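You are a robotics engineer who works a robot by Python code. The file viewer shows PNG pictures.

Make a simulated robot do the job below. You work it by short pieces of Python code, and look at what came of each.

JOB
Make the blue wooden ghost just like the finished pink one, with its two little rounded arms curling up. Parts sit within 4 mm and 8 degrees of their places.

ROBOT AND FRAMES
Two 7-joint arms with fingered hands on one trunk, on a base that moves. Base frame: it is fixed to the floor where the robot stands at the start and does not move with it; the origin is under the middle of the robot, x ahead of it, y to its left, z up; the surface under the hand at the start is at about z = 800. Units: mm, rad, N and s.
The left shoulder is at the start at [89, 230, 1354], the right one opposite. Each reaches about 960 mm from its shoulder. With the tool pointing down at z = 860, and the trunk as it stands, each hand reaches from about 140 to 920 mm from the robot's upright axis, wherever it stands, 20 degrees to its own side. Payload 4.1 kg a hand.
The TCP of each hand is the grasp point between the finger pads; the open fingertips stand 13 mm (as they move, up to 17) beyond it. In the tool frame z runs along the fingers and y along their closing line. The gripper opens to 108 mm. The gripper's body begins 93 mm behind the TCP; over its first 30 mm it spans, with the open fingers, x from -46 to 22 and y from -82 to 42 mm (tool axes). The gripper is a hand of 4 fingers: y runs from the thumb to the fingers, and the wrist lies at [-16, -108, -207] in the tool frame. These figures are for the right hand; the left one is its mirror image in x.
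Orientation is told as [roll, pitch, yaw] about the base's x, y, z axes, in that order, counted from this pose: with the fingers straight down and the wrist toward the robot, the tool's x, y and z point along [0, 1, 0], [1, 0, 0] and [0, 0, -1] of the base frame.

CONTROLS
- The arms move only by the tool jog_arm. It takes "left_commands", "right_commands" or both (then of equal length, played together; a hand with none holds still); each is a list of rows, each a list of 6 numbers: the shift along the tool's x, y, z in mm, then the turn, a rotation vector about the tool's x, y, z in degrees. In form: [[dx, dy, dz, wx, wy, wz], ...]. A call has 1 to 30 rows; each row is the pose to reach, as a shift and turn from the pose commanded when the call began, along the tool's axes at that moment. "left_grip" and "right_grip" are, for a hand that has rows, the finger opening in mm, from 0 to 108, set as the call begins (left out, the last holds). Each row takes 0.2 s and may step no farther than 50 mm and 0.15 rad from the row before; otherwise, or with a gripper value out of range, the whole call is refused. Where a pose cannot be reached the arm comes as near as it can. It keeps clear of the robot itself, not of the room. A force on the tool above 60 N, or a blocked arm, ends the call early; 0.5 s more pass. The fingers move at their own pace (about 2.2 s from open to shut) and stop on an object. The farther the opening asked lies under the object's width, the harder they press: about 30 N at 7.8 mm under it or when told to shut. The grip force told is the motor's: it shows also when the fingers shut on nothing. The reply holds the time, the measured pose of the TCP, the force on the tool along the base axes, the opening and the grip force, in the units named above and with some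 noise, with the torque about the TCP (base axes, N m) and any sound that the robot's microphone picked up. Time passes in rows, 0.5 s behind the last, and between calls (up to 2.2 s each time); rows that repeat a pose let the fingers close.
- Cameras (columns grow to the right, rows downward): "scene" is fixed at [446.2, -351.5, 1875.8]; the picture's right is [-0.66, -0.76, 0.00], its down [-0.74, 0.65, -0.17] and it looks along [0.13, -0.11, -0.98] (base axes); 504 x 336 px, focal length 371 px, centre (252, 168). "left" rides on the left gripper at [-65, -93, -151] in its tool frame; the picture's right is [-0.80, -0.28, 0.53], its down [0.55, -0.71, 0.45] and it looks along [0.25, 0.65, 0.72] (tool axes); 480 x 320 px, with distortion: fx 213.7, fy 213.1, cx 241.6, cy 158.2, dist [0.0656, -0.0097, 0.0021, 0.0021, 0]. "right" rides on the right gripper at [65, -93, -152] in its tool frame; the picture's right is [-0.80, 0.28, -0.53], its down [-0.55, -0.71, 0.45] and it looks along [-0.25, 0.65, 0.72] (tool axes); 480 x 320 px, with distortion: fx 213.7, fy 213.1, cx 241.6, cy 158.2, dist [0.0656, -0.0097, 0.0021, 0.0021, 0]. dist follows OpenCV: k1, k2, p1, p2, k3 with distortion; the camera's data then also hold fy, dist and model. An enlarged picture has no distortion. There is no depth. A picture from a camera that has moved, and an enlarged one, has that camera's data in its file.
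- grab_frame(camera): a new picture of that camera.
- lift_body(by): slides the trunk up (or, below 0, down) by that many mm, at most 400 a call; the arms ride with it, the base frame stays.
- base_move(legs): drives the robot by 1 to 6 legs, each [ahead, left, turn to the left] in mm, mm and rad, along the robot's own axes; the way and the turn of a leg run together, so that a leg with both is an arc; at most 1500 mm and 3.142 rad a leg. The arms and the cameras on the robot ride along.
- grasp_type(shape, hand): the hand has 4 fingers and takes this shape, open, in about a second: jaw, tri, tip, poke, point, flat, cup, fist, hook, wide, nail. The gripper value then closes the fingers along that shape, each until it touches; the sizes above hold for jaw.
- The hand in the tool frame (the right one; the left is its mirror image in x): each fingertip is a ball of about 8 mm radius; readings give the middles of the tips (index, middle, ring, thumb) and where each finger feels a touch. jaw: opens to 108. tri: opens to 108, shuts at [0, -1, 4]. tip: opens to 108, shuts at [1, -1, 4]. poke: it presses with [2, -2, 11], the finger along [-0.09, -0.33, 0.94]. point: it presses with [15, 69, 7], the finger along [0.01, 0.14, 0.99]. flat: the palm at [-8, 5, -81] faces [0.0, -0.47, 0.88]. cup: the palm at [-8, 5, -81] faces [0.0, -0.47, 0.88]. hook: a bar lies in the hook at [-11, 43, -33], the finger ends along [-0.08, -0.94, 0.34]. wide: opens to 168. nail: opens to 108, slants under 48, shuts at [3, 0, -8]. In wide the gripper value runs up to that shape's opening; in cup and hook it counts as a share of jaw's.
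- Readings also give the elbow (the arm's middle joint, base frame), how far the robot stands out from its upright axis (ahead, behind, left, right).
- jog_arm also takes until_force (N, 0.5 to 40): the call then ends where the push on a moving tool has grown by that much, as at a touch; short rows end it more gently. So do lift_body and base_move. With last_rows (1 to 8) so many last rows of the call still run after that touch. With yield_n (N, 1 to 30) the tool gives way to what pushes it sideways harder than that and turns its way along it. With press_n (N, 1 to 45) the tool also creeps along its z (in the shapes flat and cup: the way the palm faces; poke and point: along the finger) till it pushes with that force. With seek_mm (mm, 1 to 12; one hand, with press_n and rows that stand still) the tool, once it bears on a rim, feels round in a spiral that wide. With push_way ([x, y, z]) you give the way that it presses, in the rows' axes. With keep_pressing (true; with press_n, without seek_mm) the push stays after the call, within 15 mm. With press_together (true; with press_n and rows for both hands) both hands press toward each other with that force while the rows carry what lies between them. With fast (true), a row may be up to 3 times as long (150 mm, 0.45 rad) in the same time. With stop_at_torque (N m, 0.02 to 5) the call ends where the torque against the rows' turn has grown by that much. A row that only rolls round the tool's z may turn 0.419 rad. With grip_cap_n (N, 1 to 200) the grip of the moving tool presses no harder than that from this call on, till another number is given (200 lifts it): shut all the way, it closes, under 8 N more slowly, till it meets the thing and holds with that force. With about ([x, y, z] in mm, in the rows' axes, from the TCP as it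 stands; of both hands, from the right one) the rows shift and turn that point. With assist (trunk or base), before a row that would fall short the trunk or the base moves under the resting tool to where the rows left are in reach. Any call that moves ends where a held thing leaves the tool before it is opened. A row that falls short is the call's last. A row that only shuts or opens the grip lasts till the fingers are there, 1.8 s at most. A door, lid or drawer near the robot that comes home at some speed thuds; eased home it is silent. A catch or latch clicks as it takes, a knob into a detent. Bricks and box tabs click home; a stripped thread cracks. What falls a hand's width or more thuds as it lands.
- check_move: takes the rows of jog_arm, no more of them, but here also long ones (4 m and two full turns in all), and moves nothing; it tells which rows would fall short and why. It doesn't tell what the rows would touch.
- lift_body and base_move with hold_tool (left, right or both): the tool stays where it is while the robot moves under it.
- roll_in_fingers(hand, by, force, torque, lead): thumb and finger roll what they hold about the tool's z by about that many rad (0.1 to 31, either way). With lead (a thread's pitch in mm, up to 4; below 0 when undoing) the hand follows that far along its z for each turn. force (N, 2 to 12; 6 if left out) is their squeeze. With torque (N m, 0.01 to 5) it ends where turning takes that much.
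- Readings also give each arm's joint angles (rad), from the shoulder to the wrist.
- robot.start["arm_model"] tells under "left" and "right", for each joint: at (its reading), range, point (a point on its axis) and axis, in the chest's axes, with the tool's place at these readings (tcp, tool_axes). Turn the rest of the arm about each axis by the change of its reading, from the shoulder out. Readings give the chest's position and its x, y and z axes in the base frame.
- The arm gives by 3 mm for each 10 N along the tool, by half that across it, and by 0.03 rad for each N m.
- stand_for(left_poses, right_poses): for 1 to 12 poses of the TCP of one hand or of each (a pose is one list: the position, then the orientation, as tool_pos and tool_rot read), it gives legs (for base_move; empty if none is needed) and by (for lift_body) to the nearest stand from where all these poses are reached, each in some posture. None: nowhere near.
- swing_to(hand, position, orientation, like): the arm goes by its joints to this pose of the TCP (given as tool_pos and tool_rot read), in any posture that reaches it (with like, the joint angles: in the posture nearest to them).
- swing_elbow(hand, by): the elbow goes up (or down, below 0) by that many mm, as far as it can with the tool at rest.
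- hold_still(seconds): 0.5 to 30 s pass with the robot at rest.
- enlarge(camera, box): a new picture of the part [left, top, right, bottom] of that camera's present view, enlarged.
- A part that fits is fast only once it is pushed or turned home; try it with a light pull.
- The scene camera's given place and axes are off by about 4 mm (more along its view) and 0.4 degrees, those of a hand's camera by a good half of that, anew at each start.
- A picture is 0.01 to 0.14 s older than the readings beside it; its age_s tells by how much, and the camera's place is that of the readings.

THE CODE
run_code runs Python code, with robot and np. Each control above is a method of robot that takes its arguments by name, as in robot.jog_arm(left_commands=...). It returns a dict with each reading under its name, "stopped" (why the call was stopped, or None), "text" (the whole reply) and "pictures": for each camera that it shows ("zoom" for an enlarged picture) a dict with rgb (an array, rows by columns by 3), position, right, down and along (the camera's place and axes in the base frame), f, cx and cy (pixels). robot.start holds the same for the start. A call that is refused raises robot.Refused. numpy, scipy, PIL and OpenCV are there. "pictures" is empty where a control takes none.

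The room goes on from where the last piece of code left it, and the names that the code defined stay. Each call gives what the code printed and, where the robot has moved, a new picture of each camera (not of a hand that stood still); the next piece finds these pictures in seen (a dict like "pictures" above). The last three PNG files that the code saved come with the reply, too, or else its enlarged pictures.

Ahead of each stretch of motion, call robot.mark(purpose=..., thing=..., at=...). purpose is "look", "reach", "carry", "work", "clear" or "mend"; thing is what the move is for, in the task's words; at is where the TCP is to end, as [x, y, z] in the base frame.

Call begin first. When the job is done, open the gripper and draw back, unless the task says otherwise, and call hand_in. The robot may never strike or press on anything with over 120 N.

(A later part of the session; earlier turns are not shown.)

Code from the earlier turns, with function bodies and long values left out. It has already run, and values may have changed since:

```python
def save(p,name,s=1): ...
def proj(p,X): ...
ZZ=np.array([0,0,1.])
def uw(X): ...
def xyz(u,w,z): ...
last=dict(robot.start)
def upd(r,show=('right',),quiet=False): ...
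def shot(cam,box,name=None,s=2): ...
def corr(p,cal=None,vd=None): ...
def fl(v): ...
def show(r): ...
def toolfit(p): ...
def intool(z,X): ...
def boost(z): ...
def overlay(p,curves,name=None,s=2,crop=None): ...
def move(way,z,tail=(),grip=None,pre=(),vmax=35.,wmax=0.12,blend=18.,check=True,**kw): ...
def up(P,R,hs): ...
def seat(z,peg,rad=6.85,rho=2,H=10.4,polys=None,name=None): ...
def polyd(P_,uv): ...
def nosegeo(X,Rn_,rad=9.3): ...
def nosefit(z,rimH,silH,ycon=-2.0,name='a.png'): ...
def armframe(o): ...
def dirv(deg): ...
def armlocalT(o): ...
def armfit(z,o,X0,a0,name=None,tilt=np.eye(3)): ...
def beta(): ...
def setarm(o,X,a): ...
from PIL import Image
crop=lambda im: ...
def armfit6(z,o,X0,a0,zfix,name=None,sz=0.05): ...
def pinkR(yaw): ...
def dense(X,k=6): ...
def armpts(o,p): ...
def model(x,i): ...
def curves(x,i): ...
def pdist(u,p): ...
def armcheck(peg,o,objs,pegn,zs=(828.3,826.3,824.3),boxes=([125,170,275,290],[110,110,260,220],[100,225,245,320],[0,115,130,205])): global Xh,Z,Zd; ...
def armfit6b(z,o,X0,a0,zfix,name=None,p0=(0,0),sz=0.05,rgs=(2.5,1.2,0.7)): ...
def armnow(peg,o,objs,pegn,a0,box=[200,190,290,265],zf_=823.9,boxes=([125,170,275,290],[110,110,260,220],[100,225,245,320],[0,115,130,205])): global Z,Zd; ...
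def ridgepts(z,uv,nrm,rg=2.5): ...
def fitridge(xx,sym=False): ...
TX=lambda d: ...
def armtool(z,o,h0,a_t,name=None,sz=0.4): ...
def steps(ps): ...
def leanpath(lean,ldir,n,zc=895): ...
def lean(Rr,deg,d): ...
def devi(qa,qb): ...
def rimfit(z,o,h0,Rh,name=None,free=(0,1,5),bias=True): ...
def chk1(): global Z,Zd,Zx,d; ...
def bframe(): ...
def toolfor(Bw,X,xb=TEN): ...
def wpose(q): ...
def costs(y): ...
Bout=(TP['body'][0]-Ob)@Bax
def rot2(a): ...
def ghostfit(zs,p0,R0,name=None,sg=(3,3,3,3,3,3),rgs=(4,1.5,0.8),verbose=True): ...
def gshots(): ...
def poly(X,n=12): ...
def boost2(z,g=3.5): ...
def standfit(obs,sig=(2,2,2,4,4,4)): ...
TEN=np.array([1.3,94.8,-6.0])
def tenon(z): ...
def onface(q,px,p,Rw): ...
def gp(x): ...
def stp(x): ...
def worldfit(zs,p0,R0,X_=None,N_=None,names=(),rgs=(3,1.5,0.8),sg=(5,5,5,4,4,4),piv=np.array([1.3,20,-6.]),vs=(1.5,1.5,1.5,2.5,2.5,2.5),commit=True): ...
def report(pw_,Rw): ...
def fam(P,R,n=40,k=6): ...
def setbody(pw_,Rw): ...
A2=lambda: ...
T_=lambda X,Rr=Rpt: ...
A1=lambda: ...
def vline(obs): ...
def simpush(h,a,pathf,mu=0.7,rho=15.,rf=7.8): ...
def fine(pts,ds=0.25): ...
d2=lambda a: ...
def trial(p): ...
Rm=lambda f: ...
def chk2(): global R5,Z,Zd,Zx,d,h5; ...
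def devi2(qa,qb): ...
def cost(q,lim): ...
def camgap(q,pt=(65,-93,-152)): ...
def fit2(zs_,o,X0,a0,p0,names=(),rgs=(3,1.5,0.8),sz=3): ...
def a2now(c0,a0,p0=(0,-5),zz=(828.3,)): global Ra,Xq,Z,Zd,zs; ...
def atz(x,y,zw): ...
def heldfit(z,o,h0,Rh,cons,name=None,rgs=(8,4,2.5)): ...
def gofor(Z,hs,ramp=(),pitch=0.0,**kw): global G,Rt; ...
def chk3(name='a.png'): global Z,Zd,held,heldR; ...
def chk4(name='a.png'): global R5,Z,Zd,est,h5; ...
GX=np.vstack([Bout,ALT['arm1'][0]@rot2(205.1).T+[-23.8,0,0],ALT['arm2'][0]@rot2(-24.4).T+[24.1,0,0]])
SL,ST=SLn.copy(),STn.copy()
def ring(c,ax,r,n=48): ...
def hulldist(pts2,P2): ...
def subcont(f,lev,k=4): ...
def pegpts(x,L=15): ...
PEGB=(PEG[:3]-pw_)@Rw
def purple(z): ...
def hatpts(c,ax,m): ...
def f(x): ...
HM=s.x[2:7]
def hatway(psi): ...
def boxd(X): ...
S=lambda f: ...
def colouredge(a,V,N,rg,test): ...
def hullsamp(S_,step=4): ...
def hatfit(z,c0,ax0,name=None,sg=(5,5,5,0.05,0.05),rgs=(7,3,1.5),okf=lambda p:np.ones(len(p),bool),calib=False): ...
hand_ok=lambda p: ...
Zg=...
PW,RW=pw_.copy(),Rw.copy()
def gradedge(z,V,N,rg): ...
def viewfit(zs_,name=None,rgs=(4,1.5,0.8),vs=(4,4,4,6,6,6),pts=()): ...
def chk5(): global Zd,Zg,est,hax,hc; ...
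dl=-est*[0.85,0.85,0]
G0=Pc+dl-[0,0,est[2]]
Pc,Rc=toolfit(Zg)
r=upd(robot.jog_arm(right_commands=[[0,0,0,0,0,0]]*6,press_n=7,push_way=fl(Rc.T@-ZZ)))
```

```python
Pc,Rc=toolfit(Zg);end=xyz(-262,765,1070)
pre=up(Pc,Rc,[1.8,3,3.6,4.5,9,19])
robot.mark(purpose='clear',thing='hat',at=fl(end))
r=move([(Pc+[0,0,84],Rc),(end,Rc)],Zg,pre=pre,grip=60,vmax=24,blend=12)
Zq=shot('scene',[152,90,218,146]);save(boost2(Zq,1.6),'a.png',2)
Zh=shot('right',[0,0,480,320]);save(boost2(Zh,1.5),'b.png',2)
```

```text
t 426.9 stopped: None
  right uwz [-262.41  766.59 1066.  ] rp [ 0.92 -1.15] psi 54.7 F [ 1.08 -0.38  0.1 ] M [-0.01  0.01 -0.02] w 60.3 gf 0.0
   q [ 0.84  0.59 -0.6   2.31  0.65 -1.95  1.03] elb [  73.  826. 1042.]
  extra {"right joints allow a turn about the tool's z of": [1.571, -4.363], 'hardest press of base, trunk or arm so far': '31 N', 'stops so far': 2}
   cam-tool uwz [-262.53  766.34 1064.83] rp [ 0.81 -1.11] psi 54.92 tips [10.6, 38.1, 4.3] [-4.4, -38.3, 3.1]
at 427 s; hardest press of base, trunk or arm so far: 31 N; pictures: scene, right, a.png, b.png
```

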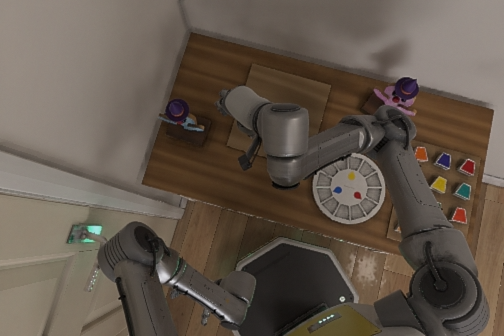

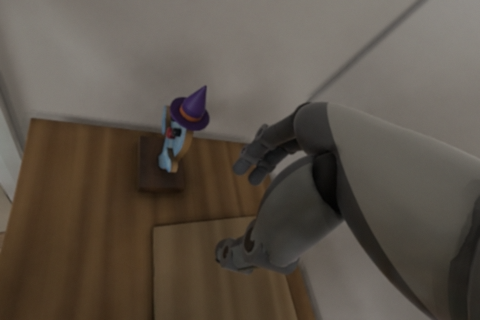

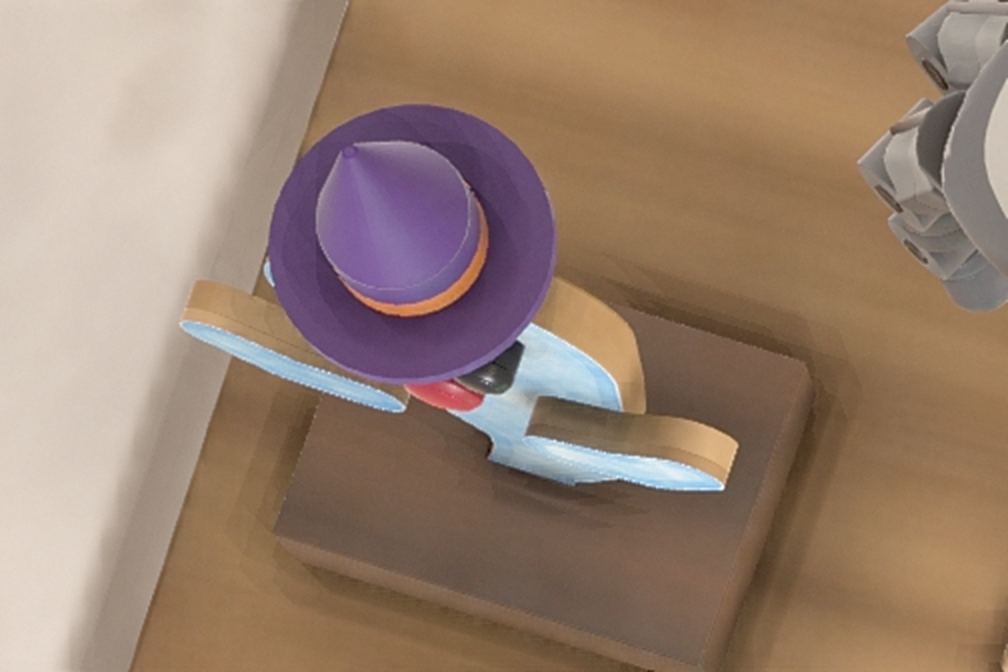

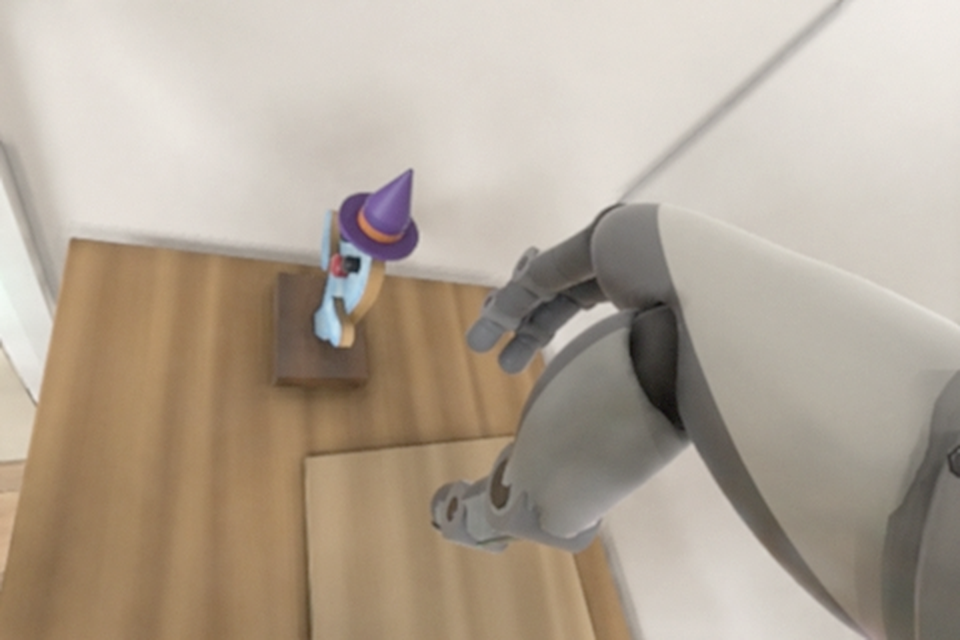

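```python
Zq=shot('scene',[156,94,214,144]);Zg=shot('right',[125,75,235,200]);Zd=shot('right',[160,78,220,136])
pw_,Rw=worldfit([Zg,Zq],PW,RW,names=(),vs=(4,4,4,6,6,6),sg=(0.5,0.5,0.5,2,2,2),piv=TEN);report(pw_,Rw)
seat=pw_+Rw@[PEGB[0],Bout[:,1].min(),PEGB[2]];axw=-Rw[:,1];print('seat',uw(seat))
P_,R_=toolfit(Zd);c_,a_=hatfit(Zd,intool(Zd,seat),R_.T@axw,None,sg=(4,4,4,0.05,0.05));print('hat - seat (hand cam)',uw(P_+R_@c_-seat),'tilt deg',np.degrees(np.arccos((R_@a_)@axw)))
hatm=np.vstack([hatpts(seat,axw,HM)[::2],ring(seat+axw*HM[3],axw,HM[2]),ring(seat+axw*HM[4],axw,1.4,12)])
for z,nm in ((Zq,'a.png'),(Zg,'b.png')):
    q=corr(z);overlay(boost2(z,1.6),[proj(q,(GX@Rw.T+pw_)[::2]),(proj(q,hatm),(255,255,0)),(proj(q,poly(ST,25)),(0,0,255))],nm,2)
zp_=shot('scene',[362,68,434,128]);save(boost2(zp_,1.6),'c.png',2)
```

```text
worldfit n [118, 209] med px 0.15 shift [0.04 0.16 0.26] rot [ 0.2  -0.6   0.14] view [ 3.4 -0.3 -1.6  0.6 -2.5  2.8]
tenon - old slot [  0.12  -0.27 -20.04] pitch,yaw,roll [ 0.02 -0.46  0.03]
seat [-427.26  782.22  981.68]
hat n [124, 65, 18, 39, 39] med px 0.23 in tool [ 81.73 140.84  88.51] axis [  30.   40. -999.] bias 0.04 [-0.  0.]
hat - seat (hand cam) [ 1.24 -0.68  1.65] tilt deg 1.36185252674974
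at 427 s; hardest press of base, trunk or arm so far: 31 N; pictures: a.png, b.png, c.png
```

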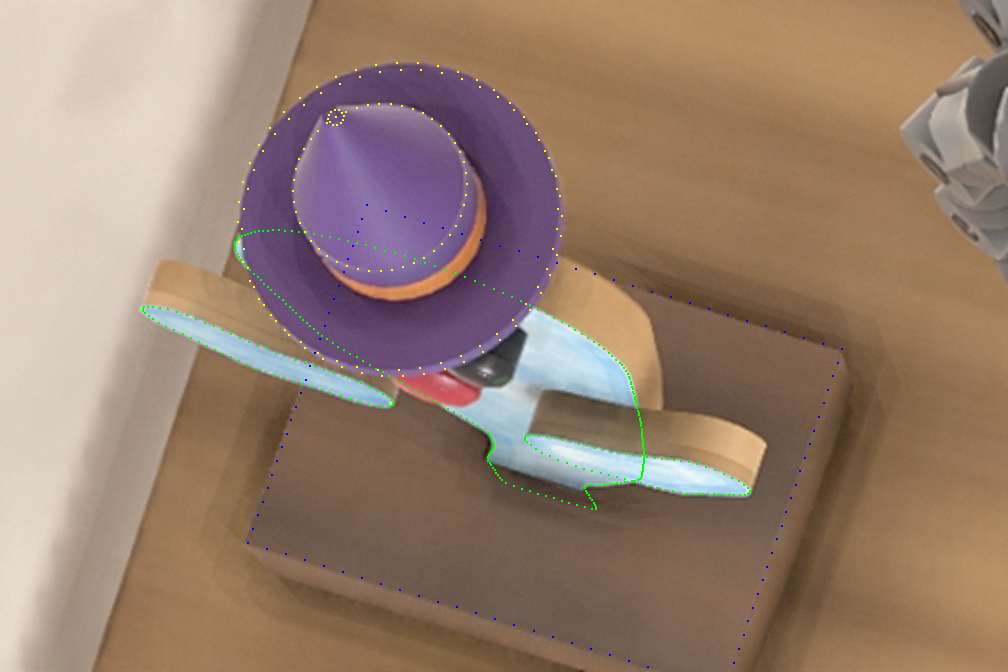

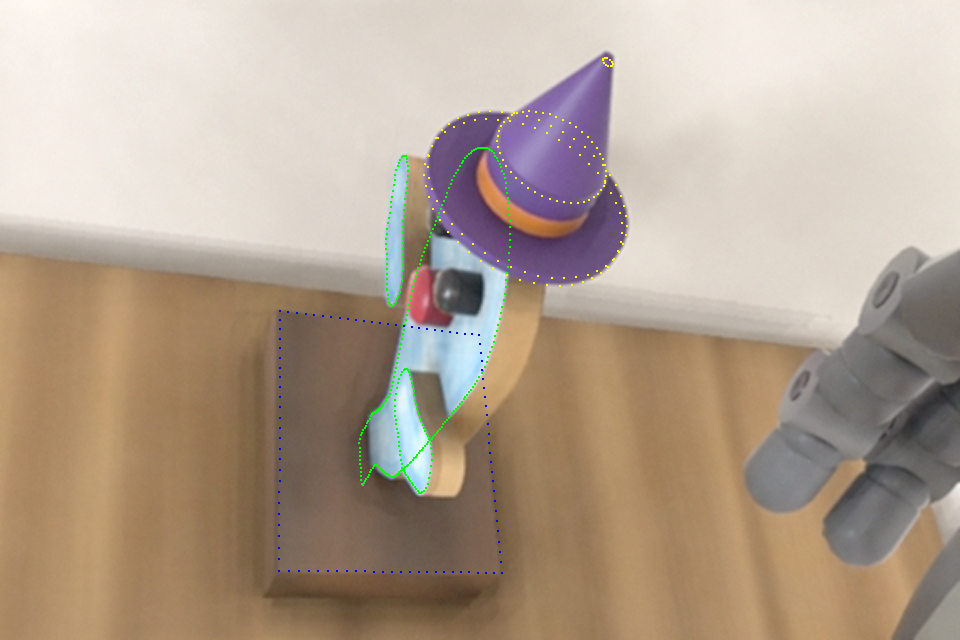

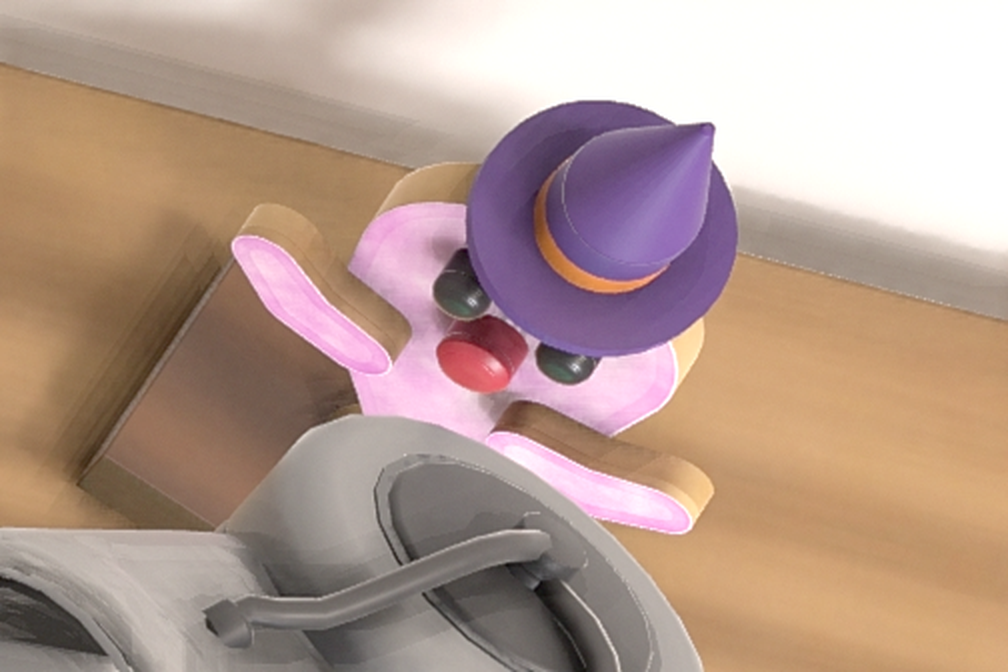

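```python
a0=np.asarray(robot.start['pictures']['scene']['rgb']).astype(np.uint8);a1=np.asarray(robot.grab_frame(camera='scene')['pictures']['scene']['rgb']).astype(np.uint8)
Image.fromarray(np.vstack([a0,a1])).resize((1008,1344),Image.LANCZOS).save('a.png');print(last['hardest press of base, trunk or arm so far'],last['right_gripper_width'],last['left_gripper_width'])
```

```text
31 N 60.3 107.3
at 427 s; hardest press of base, trunk or arm so far: 31 N; pictures: a.png
```

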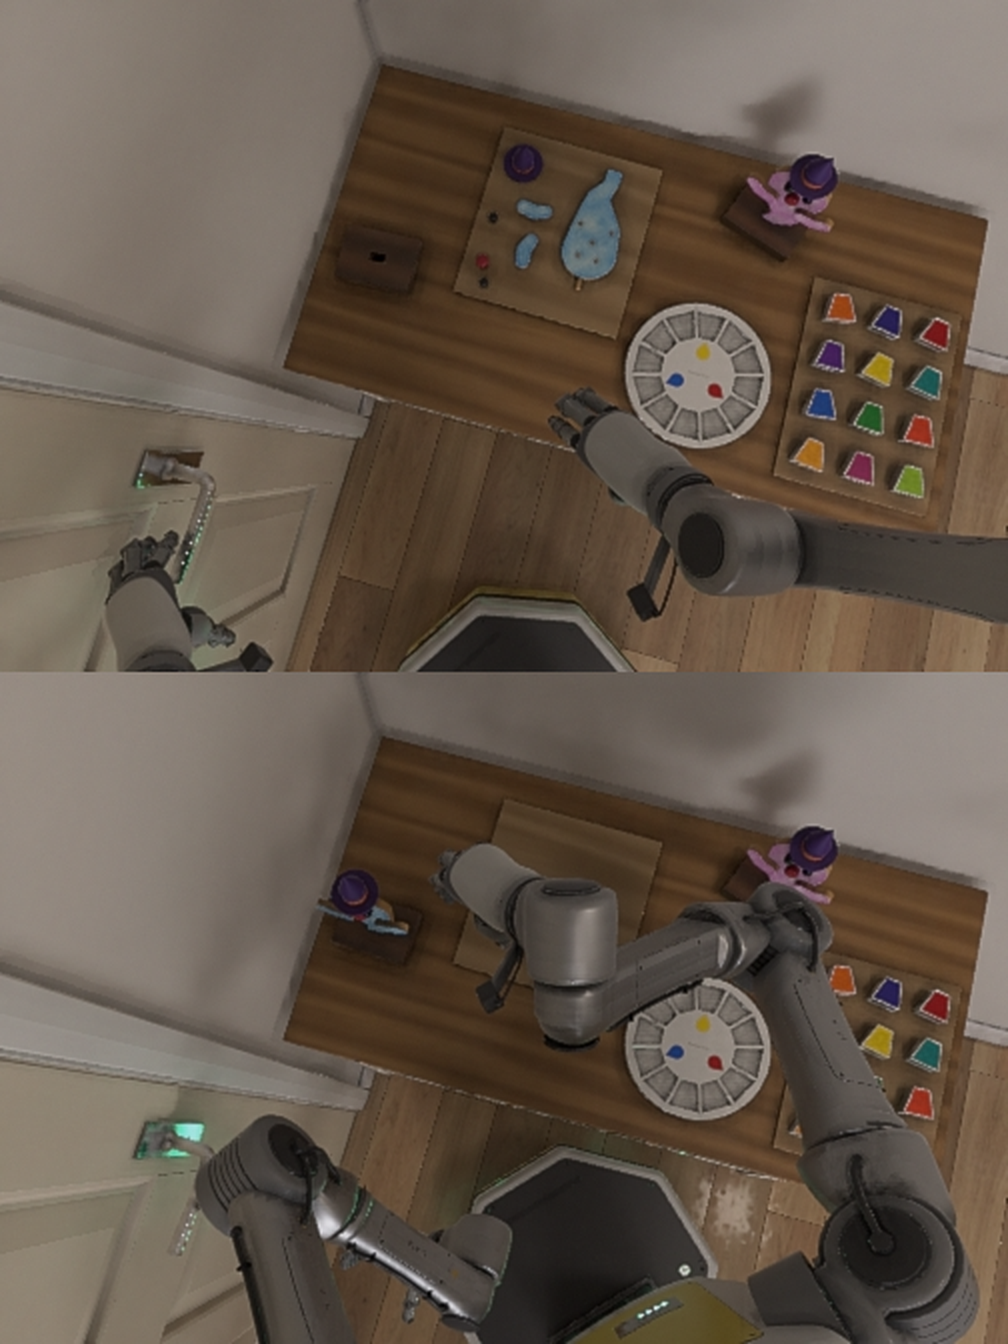

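Request:
hand_in()

```text
Handed in.
```

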